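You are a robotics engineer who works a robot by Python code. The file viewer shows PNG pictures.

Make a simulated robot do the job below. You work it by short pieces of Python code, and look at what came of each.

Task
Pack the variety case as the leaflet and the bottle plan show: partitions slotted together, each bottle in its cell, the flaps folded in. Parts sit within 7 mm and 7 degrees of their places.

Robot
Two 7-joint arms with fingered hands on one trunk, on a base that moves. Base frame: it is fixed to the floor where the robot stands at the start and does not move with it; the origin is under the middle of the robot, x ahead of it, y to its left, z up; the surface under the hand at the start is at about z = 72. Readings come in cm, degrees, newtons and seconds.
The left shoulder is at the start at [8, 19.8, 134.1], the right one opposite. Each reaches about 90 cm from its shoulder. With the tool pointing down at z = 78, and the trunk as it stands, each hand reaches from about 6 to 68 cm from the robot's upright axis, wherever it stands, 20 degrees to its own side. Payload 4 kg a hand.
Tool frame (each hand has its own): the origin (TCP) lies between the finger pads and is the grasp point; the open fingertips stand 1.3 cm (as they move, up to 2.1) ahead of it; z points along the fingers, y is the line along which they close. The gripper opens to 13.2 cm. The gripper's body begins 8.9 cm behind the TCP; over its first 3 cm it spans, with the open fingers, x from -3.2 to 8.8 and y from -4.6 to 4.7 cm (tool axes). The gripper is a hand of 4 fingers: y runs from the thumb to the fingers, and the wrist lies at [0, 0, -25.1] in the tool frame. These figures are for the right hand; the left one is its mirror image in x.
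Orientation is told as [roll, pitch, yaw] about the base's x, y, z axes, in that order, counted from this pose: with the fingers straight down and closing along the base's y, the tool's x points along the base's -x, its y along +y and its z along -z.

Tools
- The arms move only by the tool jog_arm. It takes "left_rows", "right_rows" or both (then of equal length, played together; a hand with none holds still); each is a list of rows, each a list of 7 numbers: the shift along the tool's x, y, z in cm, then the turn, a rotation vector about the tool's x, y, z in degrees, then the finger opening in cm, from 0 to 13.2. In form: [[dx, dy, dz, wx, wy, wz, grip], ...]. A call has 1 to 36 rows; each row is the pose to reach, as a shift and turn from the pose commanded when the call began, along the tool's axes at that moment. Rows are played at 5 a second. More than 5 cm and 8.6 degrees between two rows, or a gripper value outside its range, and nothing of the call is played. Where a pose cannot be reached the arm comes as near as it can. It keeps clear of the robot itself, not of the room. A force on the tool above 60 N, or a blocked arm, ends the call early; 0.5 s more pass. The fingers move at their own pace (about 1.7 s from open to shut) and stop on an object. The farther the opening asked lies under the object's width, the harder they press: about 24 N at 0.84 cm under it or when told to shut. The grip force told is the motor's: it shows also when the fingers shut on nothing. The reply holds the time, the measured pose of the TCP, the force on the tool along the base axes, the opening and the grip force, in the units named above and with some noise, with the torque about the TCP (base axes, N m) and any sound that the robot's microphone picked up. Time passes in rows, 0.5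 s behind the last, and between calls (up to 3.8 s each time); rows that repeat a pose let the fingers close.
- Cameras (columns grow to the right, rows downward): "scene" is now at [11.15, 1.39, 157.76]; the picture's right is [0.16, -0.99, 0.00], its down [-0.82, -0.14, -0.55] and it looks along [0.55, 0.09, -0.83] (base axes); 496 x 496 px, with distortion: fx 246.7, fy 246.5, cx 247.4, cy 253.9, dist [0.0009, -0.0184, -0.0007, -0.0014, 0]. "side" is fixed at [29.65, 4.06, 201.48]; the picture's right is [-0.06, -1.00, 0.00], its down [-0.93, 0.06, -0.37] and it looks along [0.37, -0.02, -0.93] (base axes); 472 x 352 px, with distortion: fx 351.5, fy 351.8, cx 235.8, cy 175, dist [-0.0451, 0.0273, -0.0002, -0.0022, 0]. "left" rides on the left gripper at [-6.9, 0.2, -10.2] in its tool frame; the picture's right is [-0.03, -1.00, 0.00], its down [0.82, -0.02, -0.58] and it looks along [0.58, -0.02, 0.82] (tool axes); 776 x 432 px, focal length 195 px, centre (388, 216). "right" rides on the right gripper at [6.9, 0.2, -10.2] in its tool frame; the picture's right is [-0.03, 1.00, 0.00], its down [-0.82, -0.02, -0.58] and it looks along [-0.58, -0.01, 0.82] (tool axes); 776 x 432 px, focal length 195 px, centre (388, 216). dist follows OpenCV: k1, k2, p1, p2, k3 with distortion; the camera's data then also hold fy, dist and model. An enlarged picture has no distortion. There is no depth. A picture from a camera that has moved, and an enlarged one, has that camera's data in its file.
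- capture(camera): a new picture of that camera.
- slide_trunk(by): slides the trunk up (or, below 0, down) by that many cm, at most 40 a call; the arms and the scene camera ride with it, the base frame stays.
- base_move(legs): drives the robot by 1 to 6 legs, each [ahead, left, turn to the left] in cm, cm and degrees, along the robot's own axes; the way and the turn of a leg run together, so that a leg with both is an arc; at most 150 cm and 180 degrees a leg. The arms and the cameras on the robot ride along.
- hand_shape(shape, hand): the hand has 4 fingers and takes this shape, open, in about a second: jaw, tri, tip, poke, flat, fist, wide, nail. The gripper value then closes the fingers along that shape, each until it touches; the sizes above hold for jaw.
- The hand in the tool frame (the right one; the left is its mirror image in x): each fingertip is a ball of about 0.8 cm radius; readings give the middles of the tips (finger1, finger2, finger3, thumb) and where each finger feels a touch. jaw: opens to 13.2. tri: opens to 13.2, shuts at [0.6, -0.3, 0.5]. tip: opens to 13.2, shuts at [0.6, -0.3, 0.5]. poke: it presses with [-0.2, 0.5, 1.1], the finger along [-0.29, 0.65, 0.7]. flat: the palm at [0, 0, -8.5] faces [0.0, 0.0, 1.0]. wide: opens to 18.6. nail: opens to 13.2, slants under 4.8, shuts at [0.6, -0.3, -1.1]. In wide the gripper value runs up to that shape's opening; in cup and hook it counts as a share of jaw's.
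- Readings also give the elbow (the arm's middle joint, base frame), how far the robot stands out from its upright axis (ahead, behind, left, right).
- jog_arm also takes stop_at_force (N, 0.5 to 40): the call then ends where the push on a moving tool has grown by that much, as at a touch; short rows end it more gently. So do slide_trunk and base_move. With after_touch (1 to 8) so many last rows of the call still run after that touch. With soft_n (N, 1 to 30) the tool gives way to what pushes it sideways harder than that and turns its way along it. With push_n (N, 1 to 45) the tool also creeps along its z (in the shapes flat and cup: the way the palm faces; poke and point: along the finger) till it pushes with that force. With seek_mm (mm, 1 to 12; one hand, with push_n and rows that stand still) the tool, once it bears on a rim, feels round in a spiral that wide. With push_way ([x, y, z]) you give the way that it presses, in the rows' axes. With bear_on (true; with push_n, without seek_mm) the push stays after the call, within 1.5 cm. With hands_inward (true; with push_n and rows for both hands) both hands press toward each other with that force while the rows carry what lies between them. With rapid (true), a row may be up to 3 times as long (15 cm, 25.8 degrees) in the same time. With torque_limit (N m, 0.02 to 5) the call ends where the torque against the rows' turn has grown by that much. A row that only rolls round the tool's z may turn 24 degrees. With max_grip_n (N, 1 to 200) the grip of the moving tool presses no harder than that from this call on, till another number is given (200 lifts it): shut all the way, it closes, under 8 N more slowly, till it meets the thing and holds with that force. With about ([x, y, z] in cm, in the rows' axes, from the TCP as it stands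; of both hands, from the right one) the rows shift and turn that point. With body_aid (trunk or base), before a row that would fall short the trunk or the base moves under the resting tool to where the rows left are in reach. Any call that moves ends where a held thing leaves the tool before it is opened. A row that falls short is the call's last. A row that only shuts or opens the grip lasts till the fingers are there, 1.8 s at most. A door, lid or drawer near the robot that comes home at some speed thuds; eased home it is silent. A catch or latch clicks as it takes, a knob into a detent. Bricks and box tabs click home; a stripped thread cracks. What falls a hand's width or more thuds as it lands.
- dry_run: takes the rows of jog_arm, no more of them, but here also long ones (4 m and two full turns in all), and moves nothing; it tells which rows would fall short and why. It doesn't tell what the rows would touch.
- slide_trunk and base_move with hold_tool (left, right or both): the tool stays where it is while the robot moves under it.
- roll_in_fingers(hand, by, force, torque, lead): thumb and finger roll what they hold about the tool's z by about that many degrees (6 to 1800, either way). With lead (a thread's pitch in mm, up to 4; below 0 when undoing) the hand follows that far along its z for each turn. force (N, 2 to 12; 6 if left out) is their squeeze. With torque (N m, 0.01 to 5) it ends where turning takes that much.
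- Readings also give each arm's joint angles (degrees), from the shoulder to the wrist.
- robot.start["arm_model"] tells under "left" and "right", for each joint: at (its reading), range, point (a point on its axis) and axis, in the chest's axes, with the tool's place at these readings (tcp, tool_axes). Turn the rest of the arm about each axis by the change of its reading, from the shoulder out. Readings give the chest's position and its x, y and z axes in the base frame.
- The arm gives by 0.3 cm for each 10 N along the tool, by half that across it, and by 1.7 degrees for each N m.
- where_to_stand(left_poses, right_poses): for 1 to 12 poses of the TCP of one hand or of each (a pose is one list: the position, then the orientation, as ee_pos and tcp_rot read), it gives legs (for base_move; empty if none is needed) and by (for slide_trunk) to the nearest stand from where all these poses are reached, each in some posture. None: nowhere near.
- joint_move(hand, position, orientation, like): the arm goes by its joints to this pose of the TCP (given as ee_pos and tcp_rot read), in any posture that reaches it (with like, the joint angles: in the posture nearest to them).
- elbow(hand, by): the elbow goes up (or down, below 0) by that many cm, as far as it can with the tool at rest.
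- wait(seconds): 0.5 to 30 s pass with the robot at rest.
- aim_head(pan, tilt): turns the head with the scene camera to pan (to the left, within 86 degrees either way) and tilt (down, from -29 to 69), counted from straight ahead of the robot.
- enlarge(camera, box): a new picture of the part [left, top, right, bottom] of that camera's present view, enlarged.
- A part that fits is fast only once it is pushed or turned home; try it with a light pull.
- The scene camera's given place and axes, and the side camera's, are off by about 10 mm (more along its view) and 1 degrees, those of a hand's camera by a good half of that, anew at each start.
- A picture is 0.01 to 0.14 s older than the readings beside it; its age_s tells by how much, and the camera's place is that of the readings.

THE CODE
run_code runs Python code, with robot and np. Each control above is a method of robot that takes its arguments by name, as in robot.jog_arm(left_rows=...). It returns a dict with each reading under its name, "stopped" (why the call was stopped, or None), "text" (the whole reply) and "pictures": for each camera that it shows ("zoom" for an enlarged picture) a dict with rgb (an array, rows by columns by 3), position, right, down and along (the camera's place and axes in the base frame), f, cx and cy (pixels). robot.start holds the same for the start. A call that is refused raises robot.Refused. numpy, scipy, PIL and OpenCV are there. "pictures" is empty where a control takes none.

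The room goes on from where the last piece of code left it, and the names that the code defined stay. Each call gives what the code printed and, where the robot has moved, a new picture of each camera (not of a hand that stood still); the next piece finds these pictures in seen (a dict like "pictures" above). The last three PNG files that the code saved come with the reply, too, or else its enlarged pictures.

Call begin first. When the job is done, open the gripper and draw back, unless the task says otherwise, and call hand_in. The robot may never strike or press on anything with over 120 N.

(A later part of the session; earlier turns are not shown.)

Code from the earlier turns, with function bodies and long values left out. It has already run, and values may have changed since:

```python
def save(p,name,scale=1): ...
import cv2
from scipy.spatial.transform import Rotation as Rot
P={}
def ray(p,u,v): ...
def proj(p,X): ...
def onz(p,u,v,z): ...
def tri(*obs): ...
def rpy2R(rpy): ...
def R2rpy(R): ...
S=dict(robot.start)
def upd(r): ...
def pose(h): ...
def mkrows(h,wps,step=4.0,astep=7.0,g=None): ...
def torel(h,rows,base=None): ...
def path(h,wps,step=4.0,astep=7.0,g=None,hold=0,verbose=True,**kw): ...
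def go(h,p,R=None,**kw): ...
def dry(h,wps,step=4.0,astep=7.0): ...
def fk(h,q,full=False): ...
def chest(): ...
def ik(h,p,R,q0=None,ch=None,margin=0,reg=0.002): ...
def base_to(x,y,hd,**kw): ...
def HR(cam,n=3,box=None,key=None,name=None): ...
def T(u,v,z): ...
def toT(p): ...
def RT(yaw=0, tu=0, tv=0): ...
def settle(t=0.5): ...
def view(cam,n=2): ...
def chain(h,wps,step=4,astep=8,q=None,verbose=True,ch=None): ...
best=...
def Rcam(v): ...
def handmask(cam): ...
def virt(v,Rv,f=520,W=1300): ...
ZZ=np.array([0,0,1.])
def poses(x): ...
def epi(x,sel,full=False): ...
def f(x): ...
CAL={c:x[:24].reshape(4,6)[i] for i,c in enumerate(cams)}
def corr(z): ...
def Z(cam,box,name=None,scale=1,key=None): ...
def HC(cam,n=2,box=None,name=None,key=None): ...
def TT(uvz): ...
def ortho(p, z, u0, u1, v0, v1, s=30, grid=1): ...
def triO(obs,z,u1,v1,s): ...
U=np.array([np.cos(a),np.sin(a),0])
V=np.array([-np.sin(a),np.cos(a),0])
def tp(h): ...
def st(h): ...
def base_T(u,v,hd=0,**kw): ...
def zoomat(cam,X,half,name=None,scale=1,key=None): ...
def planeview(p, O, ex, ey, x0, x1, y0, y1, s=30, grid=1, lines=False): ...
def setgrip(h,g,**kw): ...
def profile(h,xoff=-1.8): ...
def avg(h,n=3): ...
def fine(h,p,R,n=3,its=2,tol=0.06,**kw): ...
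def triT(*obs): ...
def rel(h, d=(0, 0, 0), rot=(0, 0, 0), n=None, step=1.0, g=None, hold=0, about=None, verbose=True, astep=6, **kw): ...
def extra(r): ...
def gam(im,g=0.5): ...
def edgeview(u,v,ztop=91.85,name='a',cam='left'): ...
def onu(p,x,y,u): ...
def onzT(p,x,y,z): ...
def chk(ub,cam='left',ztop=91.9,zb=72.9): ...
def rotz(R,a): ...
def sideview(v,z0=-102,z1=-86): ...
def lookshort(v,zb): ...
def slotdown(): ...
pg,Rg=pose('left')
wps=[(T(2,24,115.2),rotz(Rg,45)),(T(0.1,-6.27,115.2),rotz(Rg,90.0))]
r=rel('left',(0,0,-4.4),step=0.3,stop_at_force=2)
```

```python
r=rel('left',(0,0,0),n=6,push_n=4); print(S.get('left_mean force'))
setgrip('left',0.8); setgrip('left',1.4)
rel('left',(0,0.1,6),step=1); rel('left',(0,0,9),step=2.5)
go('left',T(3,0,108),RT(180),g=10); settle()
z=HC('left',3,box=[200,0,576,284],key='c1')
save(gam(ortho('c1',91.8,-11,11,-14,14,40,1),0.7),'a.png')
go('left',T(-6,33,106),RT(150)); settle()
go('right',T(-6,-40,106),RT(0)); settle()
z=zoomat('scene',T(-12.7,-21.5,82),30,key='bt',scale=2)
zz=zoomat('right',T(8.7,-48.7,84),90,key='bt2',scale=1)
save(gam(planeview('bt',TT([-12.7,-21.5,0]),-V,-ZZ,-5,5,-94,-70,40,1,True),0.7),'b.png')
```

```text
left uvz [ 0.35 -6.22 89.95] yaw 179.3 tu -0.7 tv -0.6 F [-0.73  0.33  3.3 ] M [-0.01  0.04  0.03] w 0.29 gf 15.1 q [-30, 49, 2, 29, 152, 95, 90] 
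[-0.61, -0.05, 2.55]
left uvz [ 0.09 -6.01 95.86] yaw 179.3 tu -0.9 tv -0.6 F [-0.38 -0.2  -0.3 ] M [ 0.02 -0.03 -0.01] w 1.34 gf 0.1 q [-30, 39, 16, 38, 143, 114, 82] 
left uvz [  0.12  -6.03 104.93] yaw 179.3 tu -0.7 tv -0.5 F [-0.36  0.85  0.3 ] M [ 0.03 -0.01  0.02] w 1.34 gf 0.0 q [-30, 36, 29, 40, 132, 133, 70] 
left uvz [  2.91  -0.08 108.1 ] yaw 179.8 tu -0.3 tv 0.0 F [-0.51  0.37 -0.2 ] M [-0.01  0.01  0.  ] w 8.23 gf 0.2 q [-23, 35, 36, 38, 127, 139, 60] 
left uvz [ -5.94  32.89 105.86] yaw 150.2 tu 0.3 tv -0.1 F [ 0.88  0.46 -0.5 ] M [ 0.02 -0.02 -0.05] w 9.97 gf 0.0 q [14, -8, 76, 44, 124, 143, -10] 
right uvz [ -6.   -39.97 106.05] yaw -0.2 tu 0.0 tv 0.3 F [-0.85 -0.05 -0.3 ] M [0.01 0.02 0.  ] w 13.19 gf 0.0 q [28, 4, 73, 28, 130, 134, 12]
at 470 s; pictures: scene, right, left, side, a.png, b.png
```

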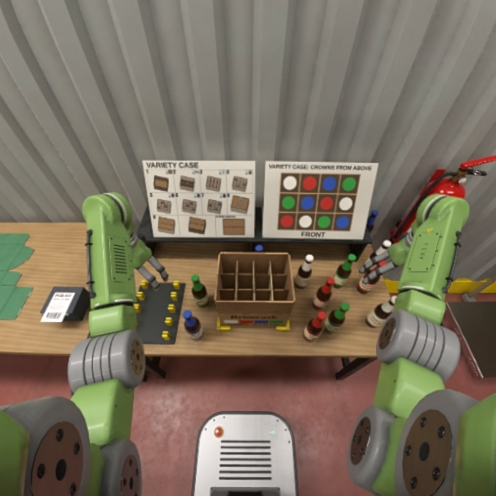

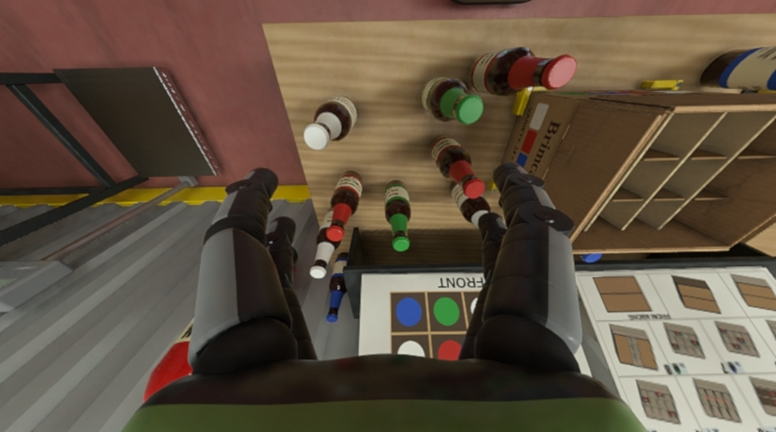

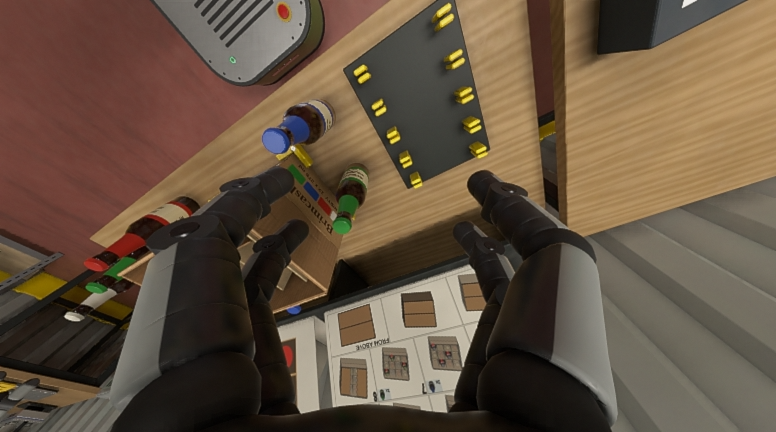

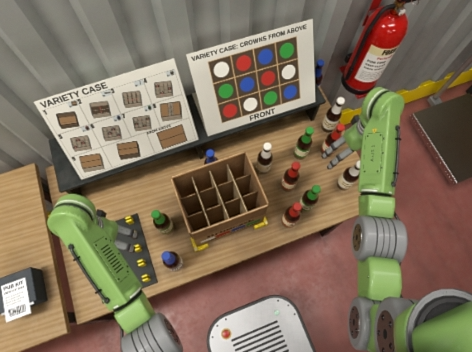

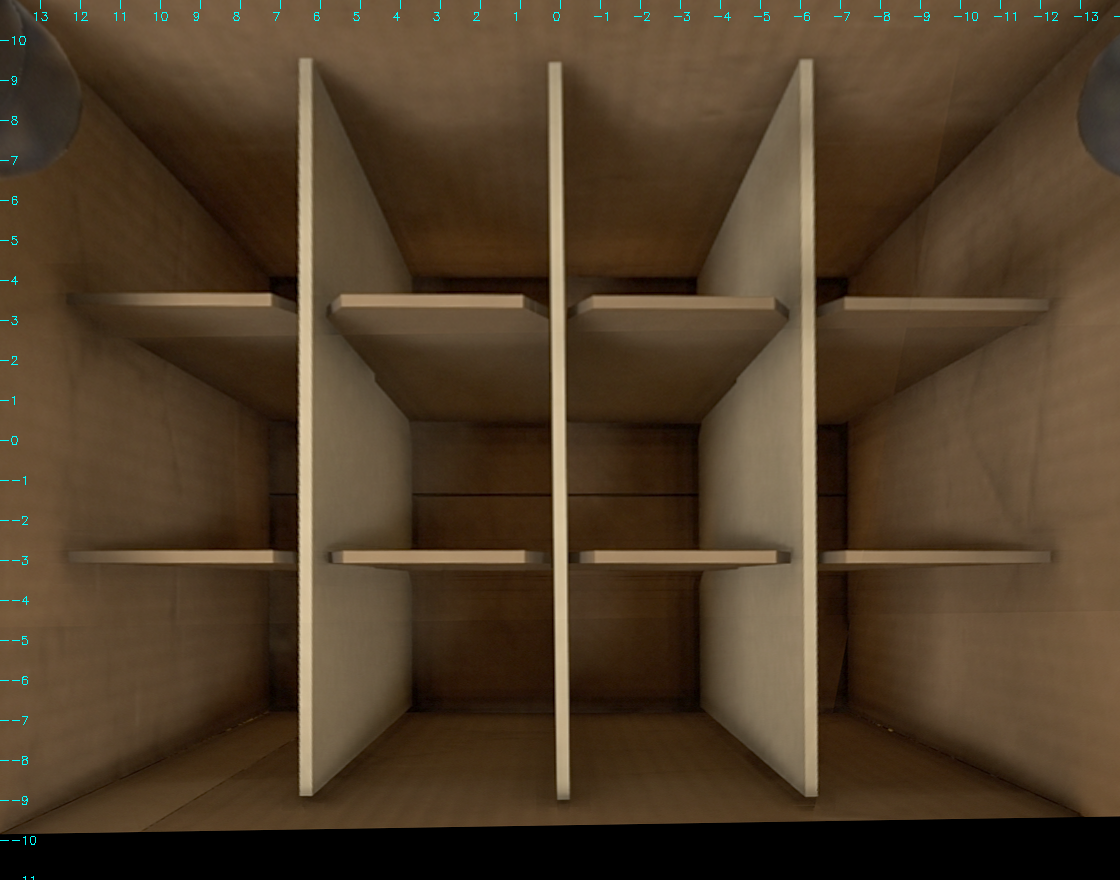

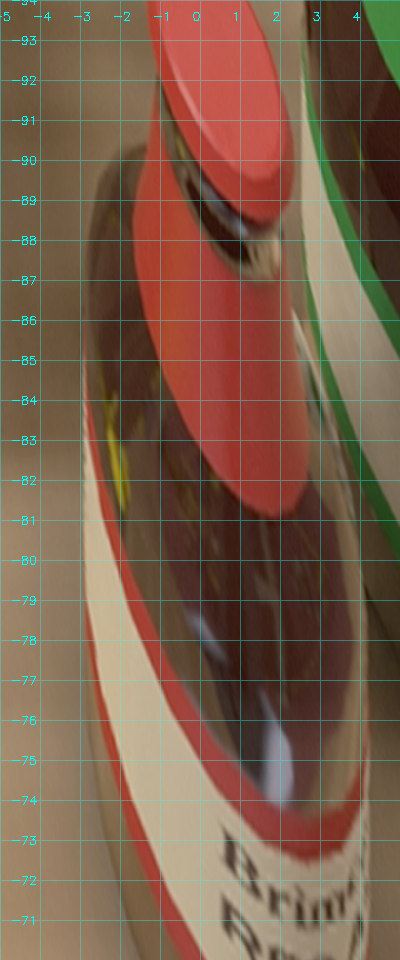

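```python
go('left',T(1.3,36,90),RT(90,0,-25),g=13); settle()
z=HC('left',5,box=[330,100,450,300],key='bt')
print(toT(z['position']))
save(gam(planeview('bt',TT([1.3,21.4,0]),-U,-ZZ,-5,5,-94,-70,45,1,True),0.7),'a.png')
go('left',T(-6,36,106),RT(120))
# crown centres from the stored calibrated views
B0={'W1':(10.9,-21.4),'W2':(18.5,-54),'W3':(-6.7,-48.5),'R1':(0.8,-27.6),'R2':(-12.6,-22),'R3':(8.7,-48.8),'G1':(1.3,21.4),'G2':(11.3,-37.7),'G3':(-9.3,-30.5),'B1':(-12.6,22),'B2':(15.2,-2),'B3':(36.7,-54.5)}
rows=[]
for vid in (11,12):
    rows.append(np.hstack([ortho(vid,91.9,u-2.5,u+2.5,v-2.5,v+2.5,28,1) for k,(u,v) in B0.items()]))
best={'W1':(0,6),'W2':(10,9),'W3':(10,0),'R1':(0,6),'R2':(0,9),'R3':(10,8),'G1':(15,24),'G2':(10,8),'G3':(0,10),'B1':(15,24),'B2':(8,23),'B3':(10,4)}
for j in (0,1):
    rows.append(np.hstack([ortho(best[k][j],91.9,u-2.5,u+2.5,v-2.5,v+2.5,28,1) for k,(u,v) in B0.items()]))
save(np.vstack(rows),'b.png')
```

```text
left uvz [ 0.97 35.84 90.55] yaw 92.8 tu 0.5 tv -24.1 F [-0.62 -0.64  0.4 ] M [0.   0.04 0.04] w 13.07 gf 0.0 q [25, 33, 24, 26, 164, 114, -61] 
   >> left hand out of reach, approached as far as the arm can: row 10 (row 10: joint 5 at its end (1 is at the shoulder); short by 0.8 cm and 3.0 degrees) | left joints allow a turn about the tool's z of: [110.0, -230.0]
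[ 0.87 45.97 96.54]
left uvz [ -6.22  35.93 106.35] yaw 119.8 tu 0.0 tv 0.0 F [ 0.42 -0.34  0.1 ] M [-0.02 -0.02 -0.01] w 13.08 gf 0.1 q [17, -5, 77, 43, 116, 152, -52] 
Traceback (most recent call last):
  File "code64", line 11, in <module>
    rows.append(np.hstack([ortho(vid,91.9,u-2.5,u+2.5,v-2.5,v+2.5,28,1) for k,(u,v) in B0.items()]))
                ~~~~~~~~~^^^^^^^^^^^^^^^^^^^^^^^^^^^^^^^^^^^^^^^^^^^^^^^^^^^^^^^^^^^^^^^^^^^^^^^^^^
ValueError: all the input array dimensions except for the concatenation axis must match exactly, but along dimension 0, the array at index 0 has size 140 and the array at index 2 has size 139
at 476 s; pictures: scene, right, left, side, a.png
```

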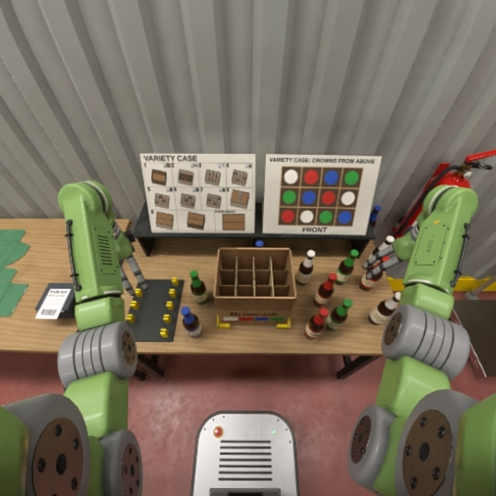

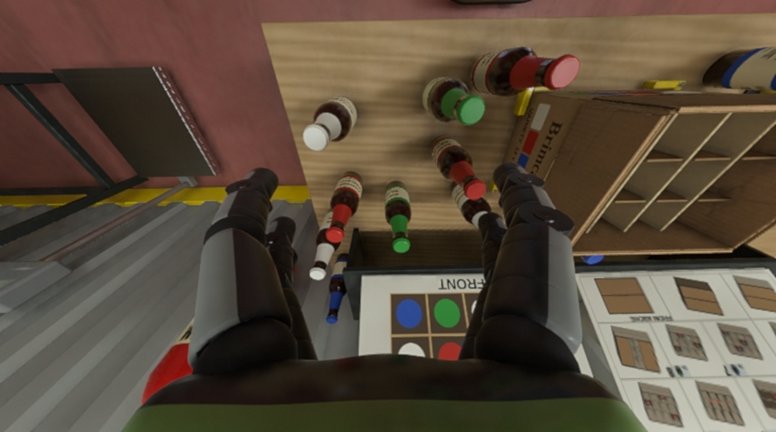

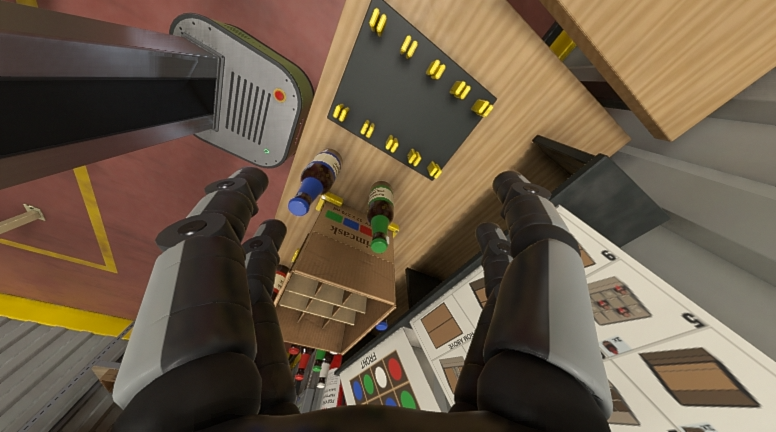

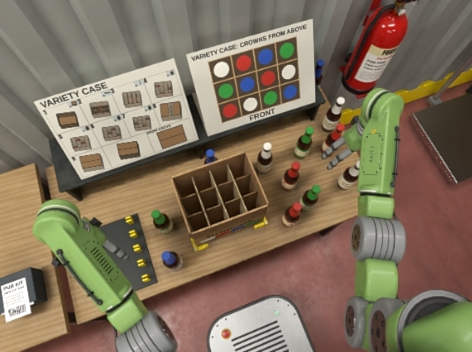

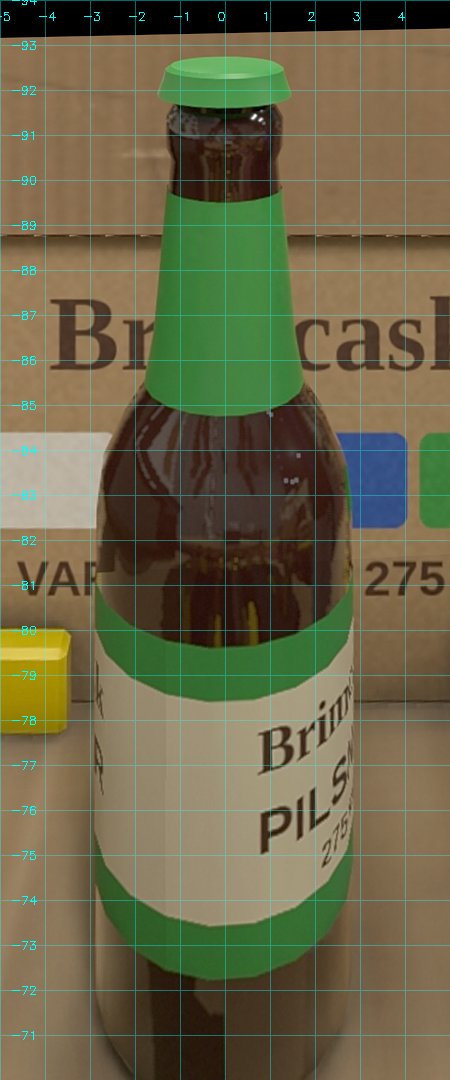

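```python
def ortho(p,z,u0,u1,v0,v1,s=30,grid=1,lines=False):
    if not isinstance(p,dict): p=P[p]
    us=u1-(np.arange(int(round((u1-u0)*s)))+0.5)/s; vs=v1-(np.arange(int(round((v1-v0)*s)))+0.5)/s
    vv,uu=np.meshgrid(vs,us); X=TT(np.stack([uu,vv,np.full_like(uu,z)],-1)).reshape(-1,3)
    px=proj(p,X); px[(X-p['position'])@p['along']<0.5]=-10; px=px.reshape(*uu.shape,2).astype(np.float32)
    im=cv2.remap(p['rgb'],px[...,0],px[...,1],cv2.INTER_CUBIC).copy()
    if grid:
        for u in np.arange(np.ceil(u0/grid)*grid,u1,grid):
            y=int((u1-u)*s); cv2.line(im,(0,y),(8,y),(0,255,255),1); cv2.putText(im,'%g'%u,(10,y+4),0,0.4,(0,255,255),1)
        for v in np.arange(np.ceil(v0/grid)*grid,v1,grid):
            xx=int((v1-v)*s); cv2.line(im,(xx,0),(xx,8),(0,255,255),1); cv2.putText(im,'%g'%v,(xx-8,20),0,0.4,(0,255,255),1)
    return im
def crownpatch(p,u,v,z=92.5,s=30,h=2.5):
    im=ortho(p,z,u-h,u+h,v-h,v+h,s,0); c=int(h*s*16)
    cv2.circle(im,(c-8,c-8),int(1.3*s*16),(255,255,0),1,cv2.LINE_AA,4); return im
B0={'W1':(10.7,-21.3),'W2':(18.2,-53.7),'W3':(-6.8,-48.3),'R1':(0.6,-27.5),'R2':(-12.7,-22),'R3':(8.4,-48.5),'G1':(1.3,21.4),'G2':(11,-37.5),'G3':(-9.4,-30.5),'B1':(-12.6,22),'B2':(15.0,-2),'B3':(36.2,-54.2)}
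best={'W1':(0,6),'W2':(10,9),'W3':(10,0),'R1':(0,6),'R2':(0,9),'R3':(10,8),'G1':(15,24),'G2':(10,8),'G3':(0,10),'B1':(15,24),'B2':(8,23),'B3':(10,4)}
def sheet():
    rows=[np.hstack([crownpatch(vid,*B0[k],s=26) for k in B0]) for vid in (11,12)]
    for j in (0,1): rows.append(np.hstack([crownpatch(best[k][j],*B0[k],s=26) for k in B0]))
    save(np.vstack(rows),'b.png')
sheet()
# finger joints in the tool frame, from the left camera
c=dict(robot.capture(camera='left')['pictures']['left']); c['cam']='left'; c['cx']-=0.5; c['cy']-=0.5; corr(c)
p,R=pose('left')
for n,xy in [('distal g1.8',(311,181)),('knuckle g1.8',(249,215)),('distal r',(438,186)),('distal g0',(330,181)),('knuckle g0',(268,213))]:
    o,d=ray(c,*xy); o=R.T@(o-p); d=R.T@d; print(n,o+d*(-2.7-o[0])/d[0])
```

```text
distal g1.8 [-2.7   3.13 -1.6 ]
knuckle g1.8 [-2.7   4.36 -4.32]
distal r [-2.7  -2.59 -1.9 ]
distal g0 [-2.7   2.28 -1.57]
knuckle g0 [-2.7   3.79 -4.19]
at 476 s; pictures: b.png
```

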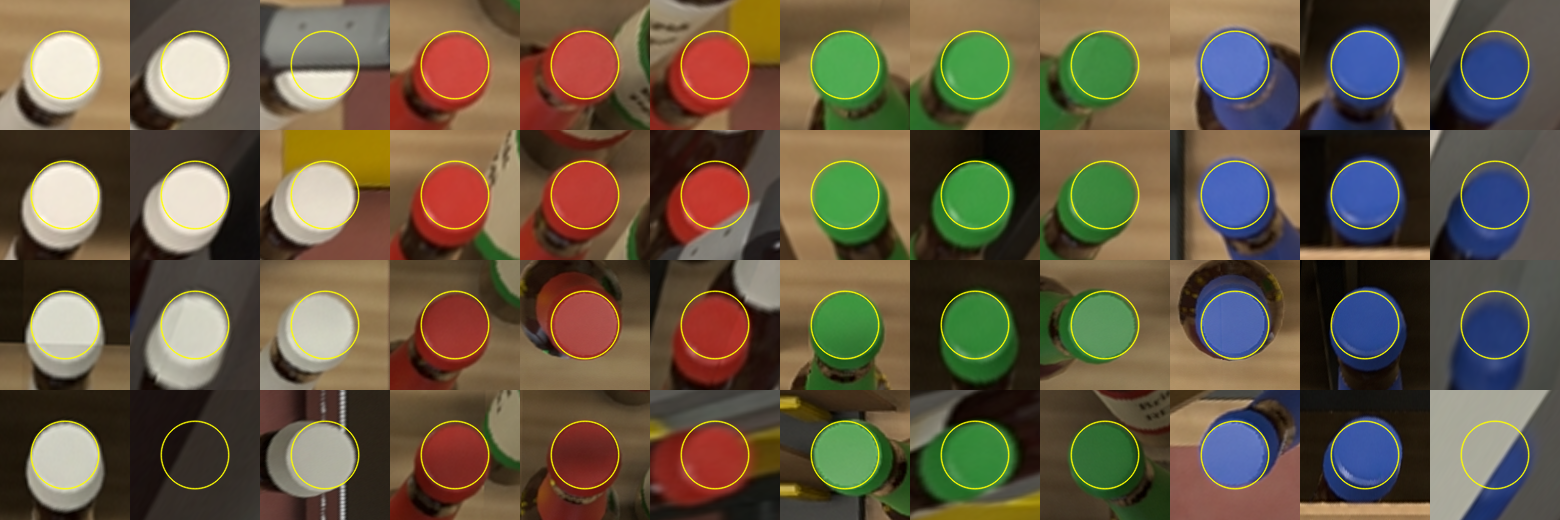

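```python
B0.update({'W3':(-6.85,-48.15),'R3':(8.3,-48.45),'B3':(35.9,-54.05),'W2':(18.1,-53.65),'B1':(-12.5,21.95),'B2':(15.05,-2.0),'G3':(-9.4,-30.4)})
print(toT(chest()[0]),S['trunk travel left (down, up)'])
def circle3(c,r,n=48,ax=None):
    t=np.linspace(0,2*np.pi,n+1); ax=ZZ if ax is None else ax/np.linalg.norm(ax)
    e1=np.cross(ax,V); e1/=np.linalg.norm(e1); e2=np.cross(ax,e1)
    return c+r*(np.cos(t)[:,None]*e1+np.sin(t)[:,None]*e2)
def draw(im,p,X,col=(255,255,0),th=1):
    px=proj(p,X); cv2.polylines(im,[np.round(px*16).astype(np.int32)],False,col,th,cv2.LINE_AA,4)
def crowncheck(h,u,v,name='a',zc=92.5):
    z=zoomat(h,T(u,v,zc),65,key='cc'); p,R=pose(h)
    im=ortho('cc',zc,u-3,u+3,v-3,v+3,80,0.5); c=240*16-8
    cv2.circle(im,(c,c),int(1.3*80*16),(255,255,0),1,cv2.LINE_AA,4)
    print('tcp',toT(p),'tcp by cam',toT(tcp_by_cam(z,h)))
    if name: save(im,name+'.png')
    return im
CAMT={'left':np.array([-6.9,0.2,-10.2]),'right':np.array([6.9,0.2,-10.2])}
CAMR={}
for h in ('left','right'):
    p0=np.array(robot.start[h+'_ee_pos']); sx=-1 if h=='left' else 1
    al=np.array([-sx*0.5774,-0.0148,0.8163]); rt=np.array([-0.0253,sx*1.0,0]); rt-=al*(rt@al); rt/=np.linalg.norm(rt)
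    Rc=np.stack([rt,np.cross(al,rt),al],1); c=CAL[h]
    CAMT[h]=CAMT[h]+Rc@c[3:]; CAMR[h]=Rc@Rot.from_rotvec(np.radians(c[:3])).as_matrix()
def tool_by_cam(z,h):
    R=Rcam(z)@CAMR[h].T; return z['position']-R@CAMT[h],R
def tcp_by_cam(z,h): return tool_by_cam(z,h)[0]
u,v=B0['W3']
print(dry('right',[(T(u,v,96),RT(0)),(T(u,v,91.9),RT(0)),(T(u,v,116.3),RT(0)),(T(-1,-22,116.3),RT(0)),(T(-6.3,3.13,116.3),RT(0)),(T(-6.3,3.13,92),RT(0))]))
go('right',T(u,v,98),RT(0),g=3.5); go('right',T(u,v,95),RT(0),hold=2)
crowncheck('right',u,v)
```

```text
[-56.96   2.78 140.58] [-81.5, 2.5]
every row is in reach
right fingertips at the last pose, as now bent (base frame): [[55.0, 14.4, 91.7], [58.4, 15.5, 91.7], [62.8, 1.3, 91.6], [59.4, 0.3, 91.7]]
right uvz [ -6.64 -48.07  98.37] yaw -0.1 tu 0.1 tv -0.1 F [ 0.24  0.45 -0.6 ] M [ 0.   -0.03  0.  ] w 4.03 gf 9.7 q [36, 16, 59, 23, 139, 120, 13] 
right uvz [ -6.92 -48.32  95.1 ] yaw -0.1 tu 0.1 tv -0.2 F [ 0.77 -0.56 -0.3 ] M [-0.01 -0.01 -0.04] w 3.59 gf 0.0 q [37, 16, 54, 24, 142, 114, 16] 
tcp [ -6.92 -48.32  95.1 ] tcp by cam [ -7.   -48.34  94.99]
at 478 s; pictures: scene, right, side, a.png
```

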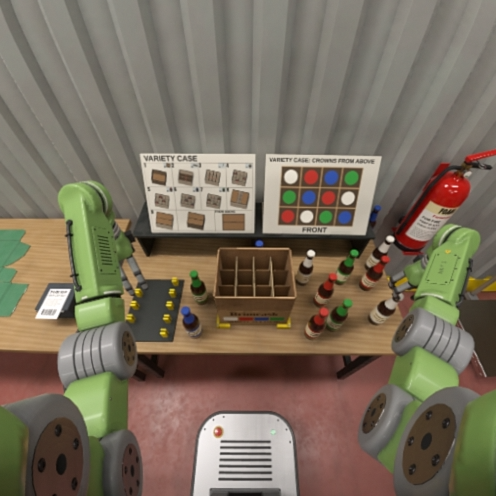

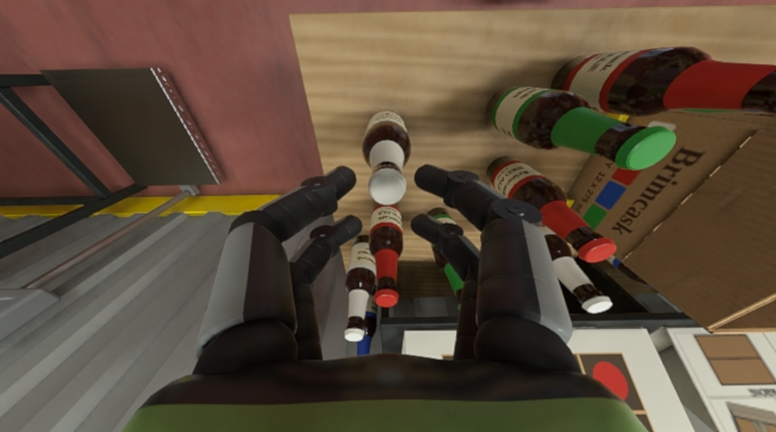

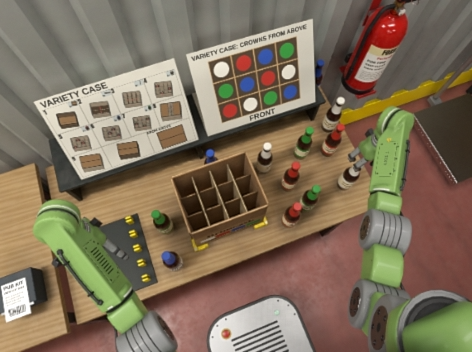

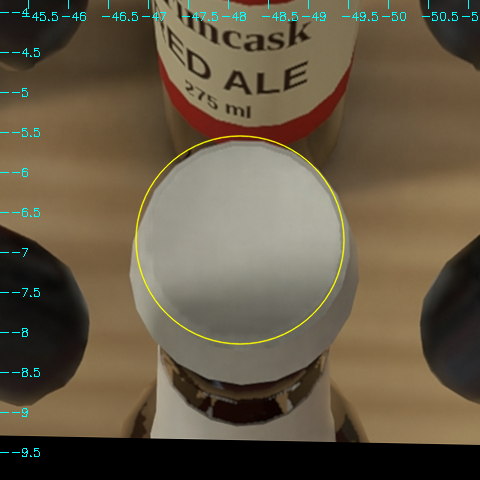

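```python
rel('right',(0.13,0.14,-3.05),step=1,stop_at_force=4,hold=1)
r=setgrip('right',0.0,max_grip_n=24); settle(); st('right'); print(S['right_fingertips'],S.get('right_touch'))
r=rel('right',(0,0,2),step=0.5); settle(1); st('right'); print(S['right_fingertips'],S.get('right_touch'),S['right_mean force'])
def bottle_overlay(h,z,off=(0,0),ztop=-0.55,im=None):
    p,R=tool_by_cam(z,h); im=z['rgb'].copy() if im is None else im
    top=p+np.array([0,0,-ztop]); bot=top+np.array([0,0,-20.0])+off[0]*U+off[1]*V; ax=top-bot; ax/=np.linalg.norm(ax)
    for hh,r in ((0.3,2.86),(9.0,2.86),(20,1.3)): draw(im,z,circle3(bot+ax*hh,r,ax=ax))
    return im
z=Z('right',[318,90,458,168+78],key='h')
z=Z('right',[258,90,518,235],key='h',scale=1.6); save(gam(bottle_overlay('right',z),0.7),'a.png')
```

```text
right uvz [ -6.78 -48.23  91.79] yaw -0.1 tu -0.0 tv -0.1 F [-0.88 -0.46 -0.5 ] M [0.   0.   0.02] w 3.6 gf 0.0 q [37, 18, 47, 24, 145, 109, 18] 
right uvz [ -6.88 -48.21  91.85] yaw 0.0 tu 0.1 tv 0.0 F [ 0.45 -0.24  0.8 ] M [ 0.03 -0.02  0.  ] w 0.02 gf 16.7 q [37, 18, 48, 25, 145, 109, 18] 
[[1.81, 0.58, 0.55], [-1.73, 0.5, 0.47], [-1.86, -0.53, 0.51], [2.03, -0.36, 0.33]] [None, None, None, [1.65, -0.14, 0.36]]
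right uvz [ -6.87 -48.2   93.96] yaw 0.0 tu 0.1 tv 0.0 F [-0.09 -0.29 -4.4 ] M [ 0.01 -0.01  0.07] w 0.02 gf 24.0 q [37, 16, 51, 25, 143, 113, 16] 
right uvz [ -6.87 -48.3   94.03] yaw 0.0 tu 0.1 tv 0.0 F [ 0.21  0.35 -4.7 ] M [ 0.03 -0.01  0.02] w 0.02 gf 23.9 q [37, 16, 52, 25, 143, 113, 16] 
[[1.81, 0.58, 0.55], [-1.73, 0.5, 0.47], [-1.74, -0.47, 0.46], [2.03, -0.36, 0.33]] [None, None, None, [1.65, -0.14, 0.36]] [0.13, -0.01, -4.53]
at 486 s; pictures: scene, right, side, a.png
```

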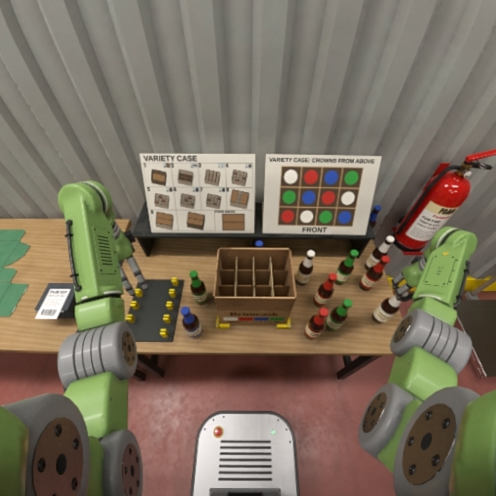

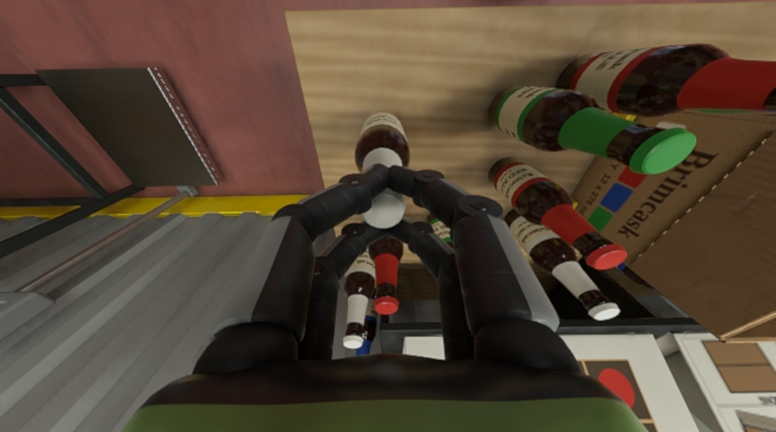

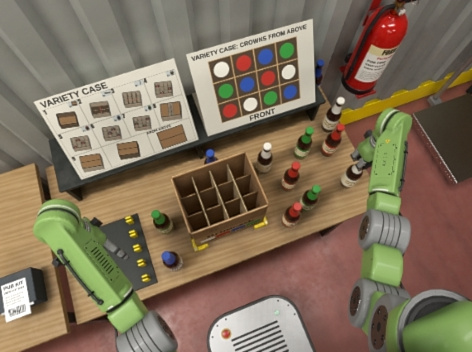

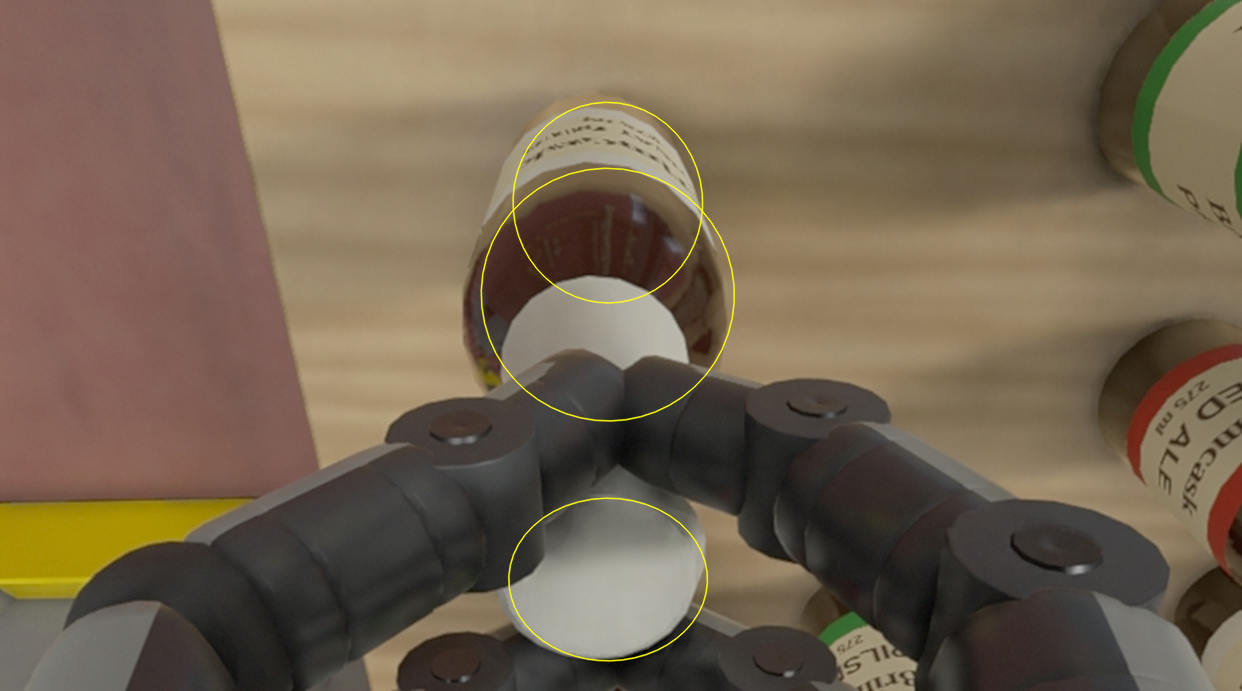

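```python
u,v=B0['W3']
path('right',[(T(u,v,116.4),RT(0))],step=2.5)
path('right',[(T(-1,-22,116.4),RT(0)),(T(-6.2,3.3,116.4),RT(0))],step=2.0,hold=3); settle(1.5)
def cellview(h,cu,cv,zb,name='a',s=110,hw=4.5):
    z=zoomat(h,T(cu,cv,zb),48,key='cv'); p,R=tool_by_cam(z,h); print('tcp by cam',toT(p),'F',S.get(h+'_mean force'))
    ims=[]
    for zz in (zb,91.8):
        im=gam(ortho('cv',zz,cu-hw,cu+hw,cv-hw,cv+hw,s*0.75,0.5 if s>150 else 1),0.6); c=int(hw*s*0.75*16)-8
        if zz==zb: cv2.circle(im,(c,c),int(2.86*s*0.75*16),(255,255,0),1,cv2.LINE_AA,4)
        else:
            k=int(2.985*s*0.75*16); cv2.rectangle(im,(c-k,c-k),(c+k,c+k),(0,255,0),1,cv2.LINE_AA,4)
        ims.append(im)
    save(np.hstack(ims),name+'.png')
cellview('right',-6.3,3.13,tp('right')[2]-19.4+0.3)
```

```text
right uvz [ -6.74 -48.02 116.06] yaw 0.0 tu 0.0 tv 0.0 F [-0.55  0.59 -5.1 ] M [0.01 0.04 0.  ] w 0.02 gf 23.9 q [36, 25, 78, 11, 119, 149, -8] 
right uvz [ -6.24   3.23 116.66] yaw 0.0 tu -0.1 tv 0.3 F [ 0.21  0.35 -4.7 ] M [ 0.05 -0.04  0.  ] w 0.02 gf 23.7 q [-25, 9, 90, 20, 105, 165, 40] 
tcp by cam [ -6.23   3.21 116.68] F [0.13, 0.07, -4.39]
at 497 s; pictures: scene, right, side, a.png
```

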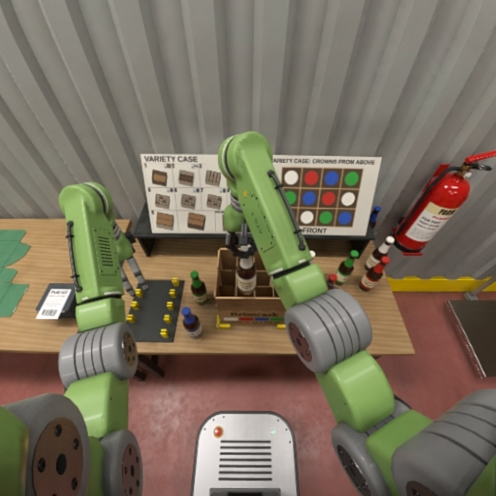

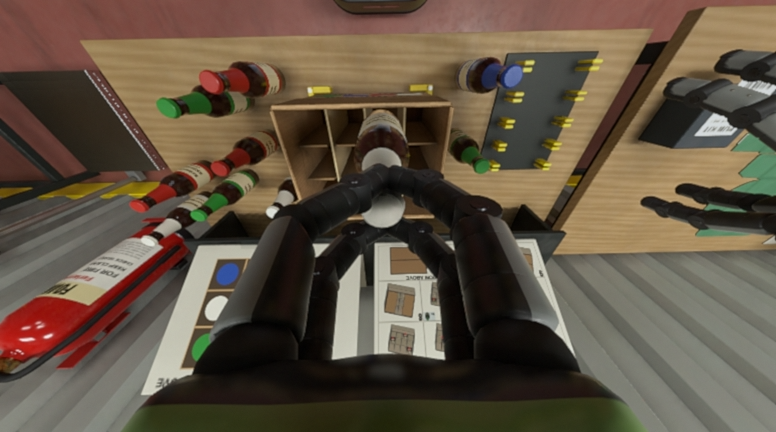

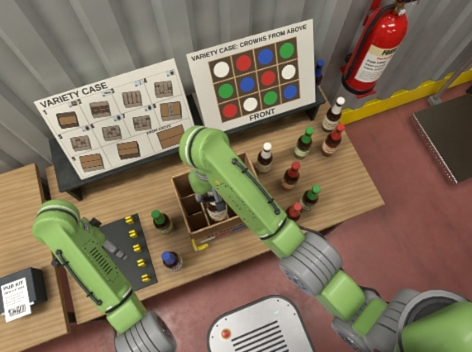

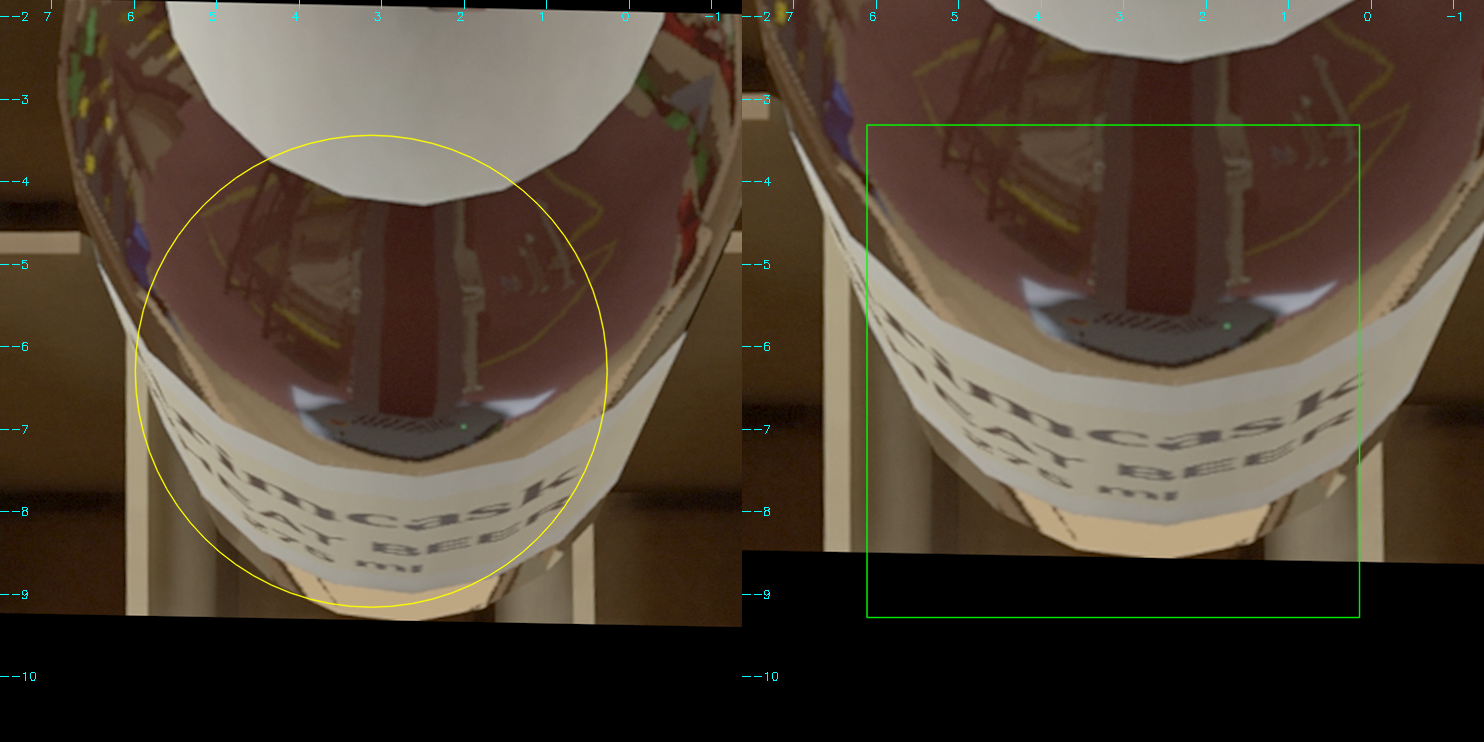

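```python
rel('right',(0.1,0.42,0),hold=3)
path('left',[(T(-6.3,26,105),RT(90))],g=13.2); settle(1.0)
def cellview(h,cu,cv,zb,name='a',s=70,hw=4.6,off=(0,0)):
    p,R=pose(h); sx=1 if h=='right' else -1
    z=zoomat(h,T(cu,cv,zb)+sx*R[:,0]*1.0,62,key='cv'); p,R=tool_by_cam(z,h); print('tcp by cam',toT(p),'F',S.get(h+'_mean force'))
    ims=[]
    for zz in (zb,91.8):
        im=gam(ortho('cv',zz,cu-hw,cu+hw,cv-hw,cv+hw,s,1),0.6); c=int(hw*s*16)-8
        if zz==zb: cv2.circle(im,(c-int(off[1]*s*16),c-int(off[0]*s*16)),int(2.86*s*16),(255,255,0),1,cv2.LINE_AA,4)
        else:
            k=int(2.985*s*16); cv2.rectangle(im,(c-k,c-k),(c+k,c+k),(0,255,0),1,cv2.LINE_AA,4)
        ims.append(im)
    save(np.hstack(ims),name+'.png')
cellview('right',-6.3,3.13,tp('right')[2]-19.4+0.3)
z=zoomat('left',T(-6.3,3.13,98),80,key='lv')
save(gam(planeview('lv',TT([0,3.13,0]),U,-ZZ,-12,0,-106,-90,50,1,True),0.7),'b.png')
```

```text
right uvz [ -6.13   3.66 116.57] yaw 0.0 tu -0.1 tv 0.2 F [ 0.33 -0.94 -3.7 ] M [-0.   -0.04  0.  ] w 0.02 gf 24.1 q [-26, 10, 89, 20, 105, 165, 40] 
left uvz [ -6.17  25.77 104.87] yaw 90.1 tu -0.4 tv -0.0 F [ 0.51 -0.37 -0.9 ] M [-0.    0.03 -0.01] w 13.17 gf 0.1 q [4, -12, 81, 44, 119, 149, -65] 
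tcp by cam [ -6.13   3.53 116.55] F [-0.05, -0.09, -4.49]
at 500 s; pictures: scene, right, left, side, a.png, b.png
```

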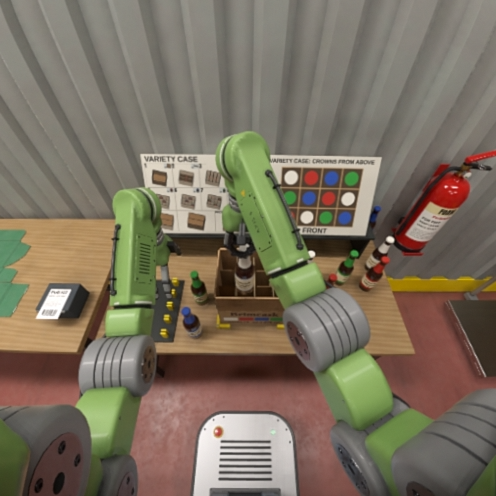

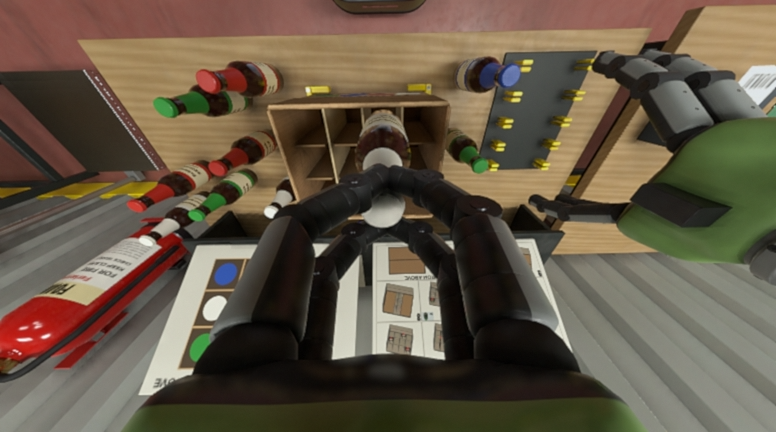

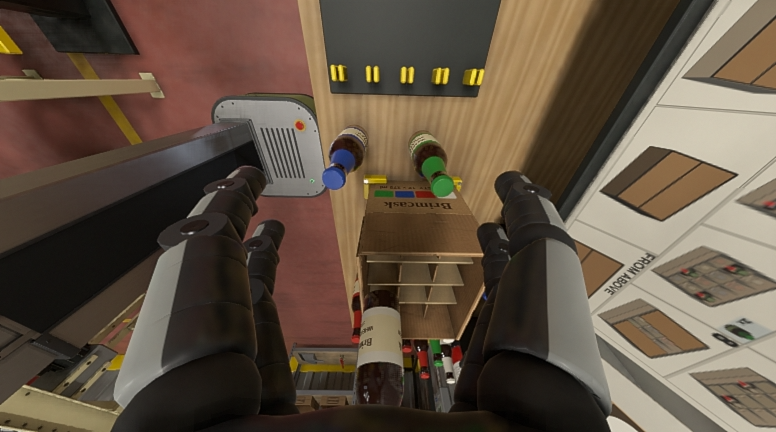

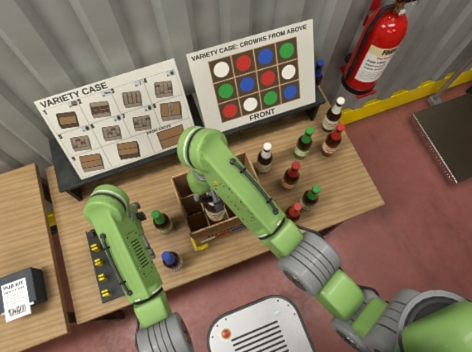

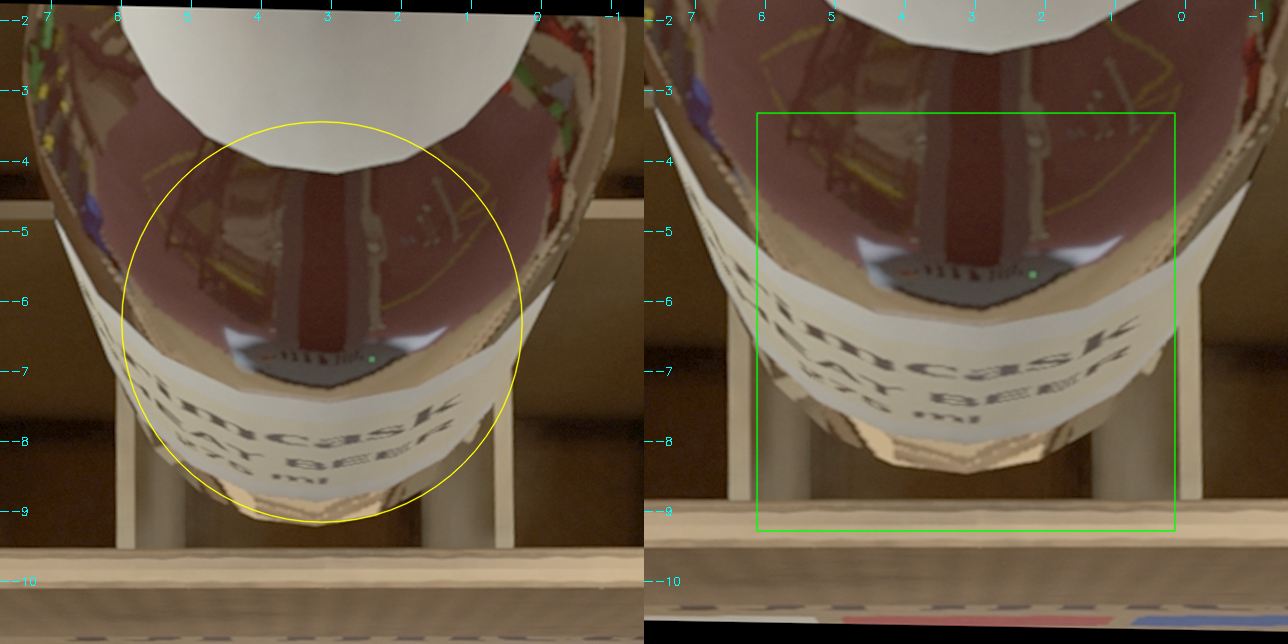

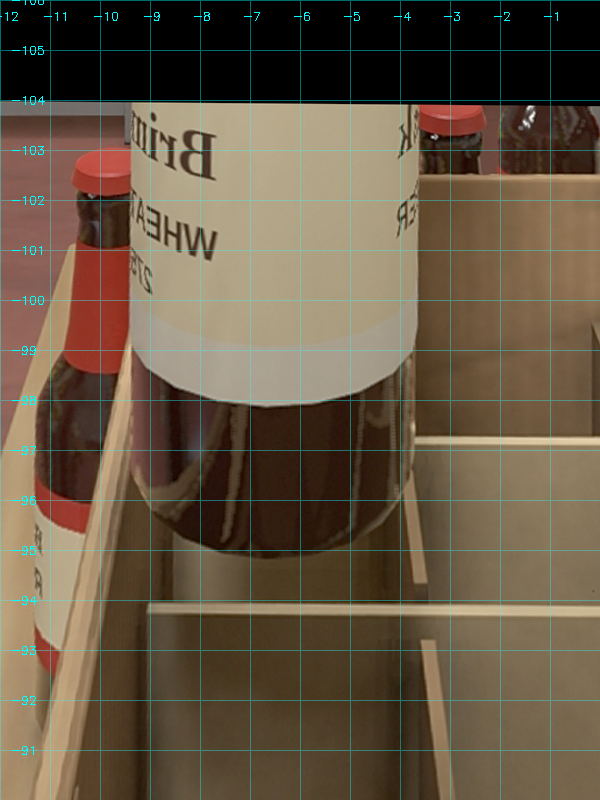

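```python
rel('right',(0.05,-0.1,-0.5),hold=2)
r=rel('right',(0,0,-6.5),step=0.35,stop_at_force=2); settle(); print(S['right_mean force'])
z=zoomat('left',T(-6.3,3.13,95),80,key='lv')
save(gam(planeview('lv',TT([0,3.13,0]),U,-ZZ,-12,0,-104,-90,40,1,True),0.7),'b.png')
```

```text
right uvz [ -6.04   3.6  116.07] yaw 0.0 tu -0.0 tv 0.3 F [ 1.36 -0.01 -3.7 ] M [ 0.02 -0.01 -0.01] w 0.02 gf 23.8 q [-25, 9, 88, 21, 106, 164, 41] 
right uvz [ -5.96   3.48 109.56] yaw -0.1 tu -0.1 tv 0.2 F [-0.41 -0.29 -4.5 ] M [ 0.04 -0.03  0.02] w 0.02 gf 24.0 q [-25, 3, 78, 32, 118, 150, 54] 
[0.08, 0.21, -4.34]
at 506 s; pictures: scene, right, side, b.png
```

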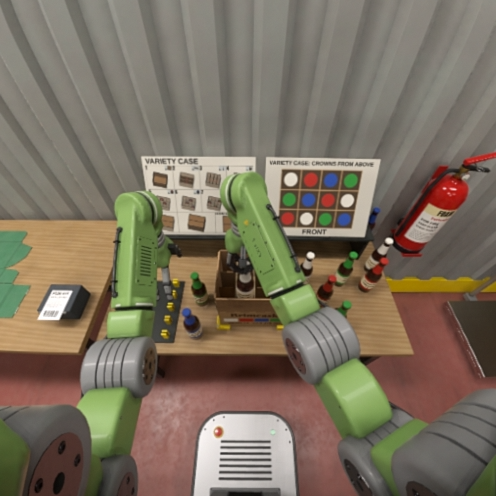

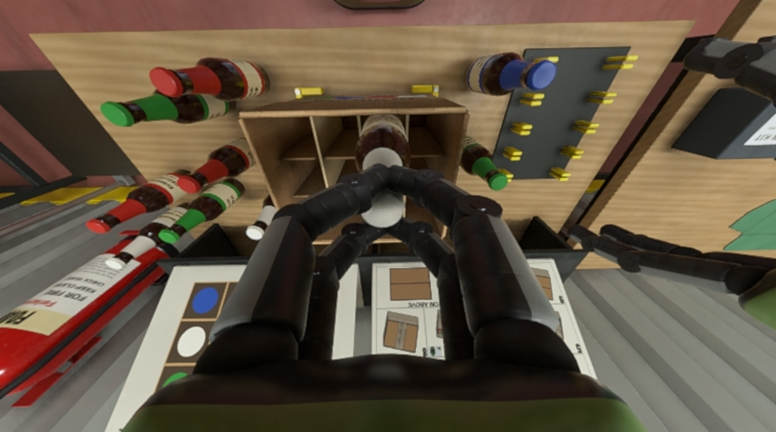

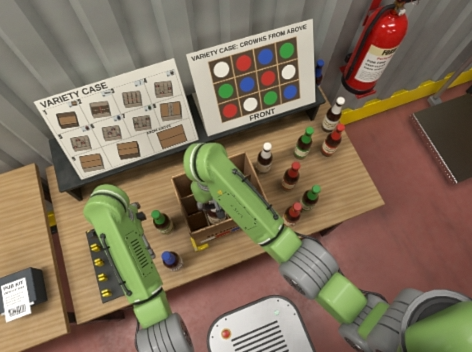

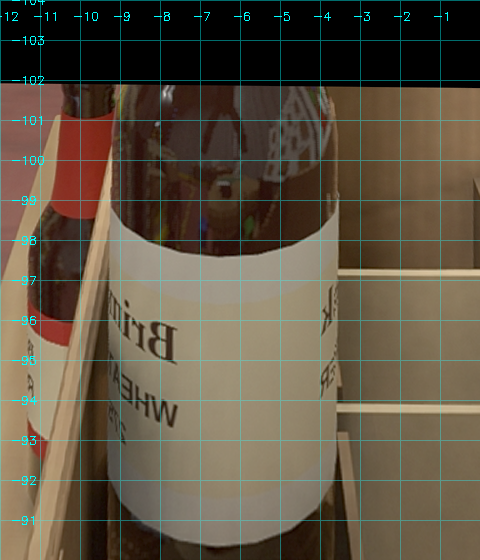

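```python
r=rel('right',(-0.15,-0.2,-16),step=0.8,stop_at_force=2.5)
if not r['stopped']: r=rel('right',(0,0,-2.5),step=0.12,stop_at_force=2.5)
settle(); st('right'); print(S['right_mean force'],S['right_fingertips'])
```

```text
right uvz [-6.24  3.31 93.59] yaw 0.0 tu -0.1 tv 0.3 F [ 0.58 -0.5  -4.  ] M [0. 0. 0.] w 0.02 gf 23.9 q [-25, 4, 49, 47, 138, 123, 73] 
right uvz [-6.33  3.33 92.54] yaw 0.0 tu -0.1 tv 0.3 F [-0.09 -0.29 -3.  ] M [ 0.   -0.03 -0.01] w 0.02 gf 23.9 q [-25, 4, 47, 47, 139, 121, 74] stopped in row 13 (right hand): the force on the tool changed by as much as was asked; the commanded pose now lies on the row's line, as far along as the tool got
   >> stopped in row 13 (right hand): the force on the tool changed by as much as was asked; the commanded pose now lies on the row's line, as far along as the tool got
right uvz [-6.35  3.33 92.54] yaw 0.0 tu -0.0 tv 0.3 F [ 0.43  0.7  -3.3 ] M [ 0.02 -0.02 -0.02] w 0.02 gf 24.0 q [-25, 4, 47, 47, 139, 121, 74] 
[-0.06, 0.43, -3.47] [[1.81, 0.58, 0.55], [-1.73, 0.5, 0.47], [-1.74, -0.47, 0.46], [2.03, -0.36, 0.33]]
at 516 s; pictures: scene, right, side
```

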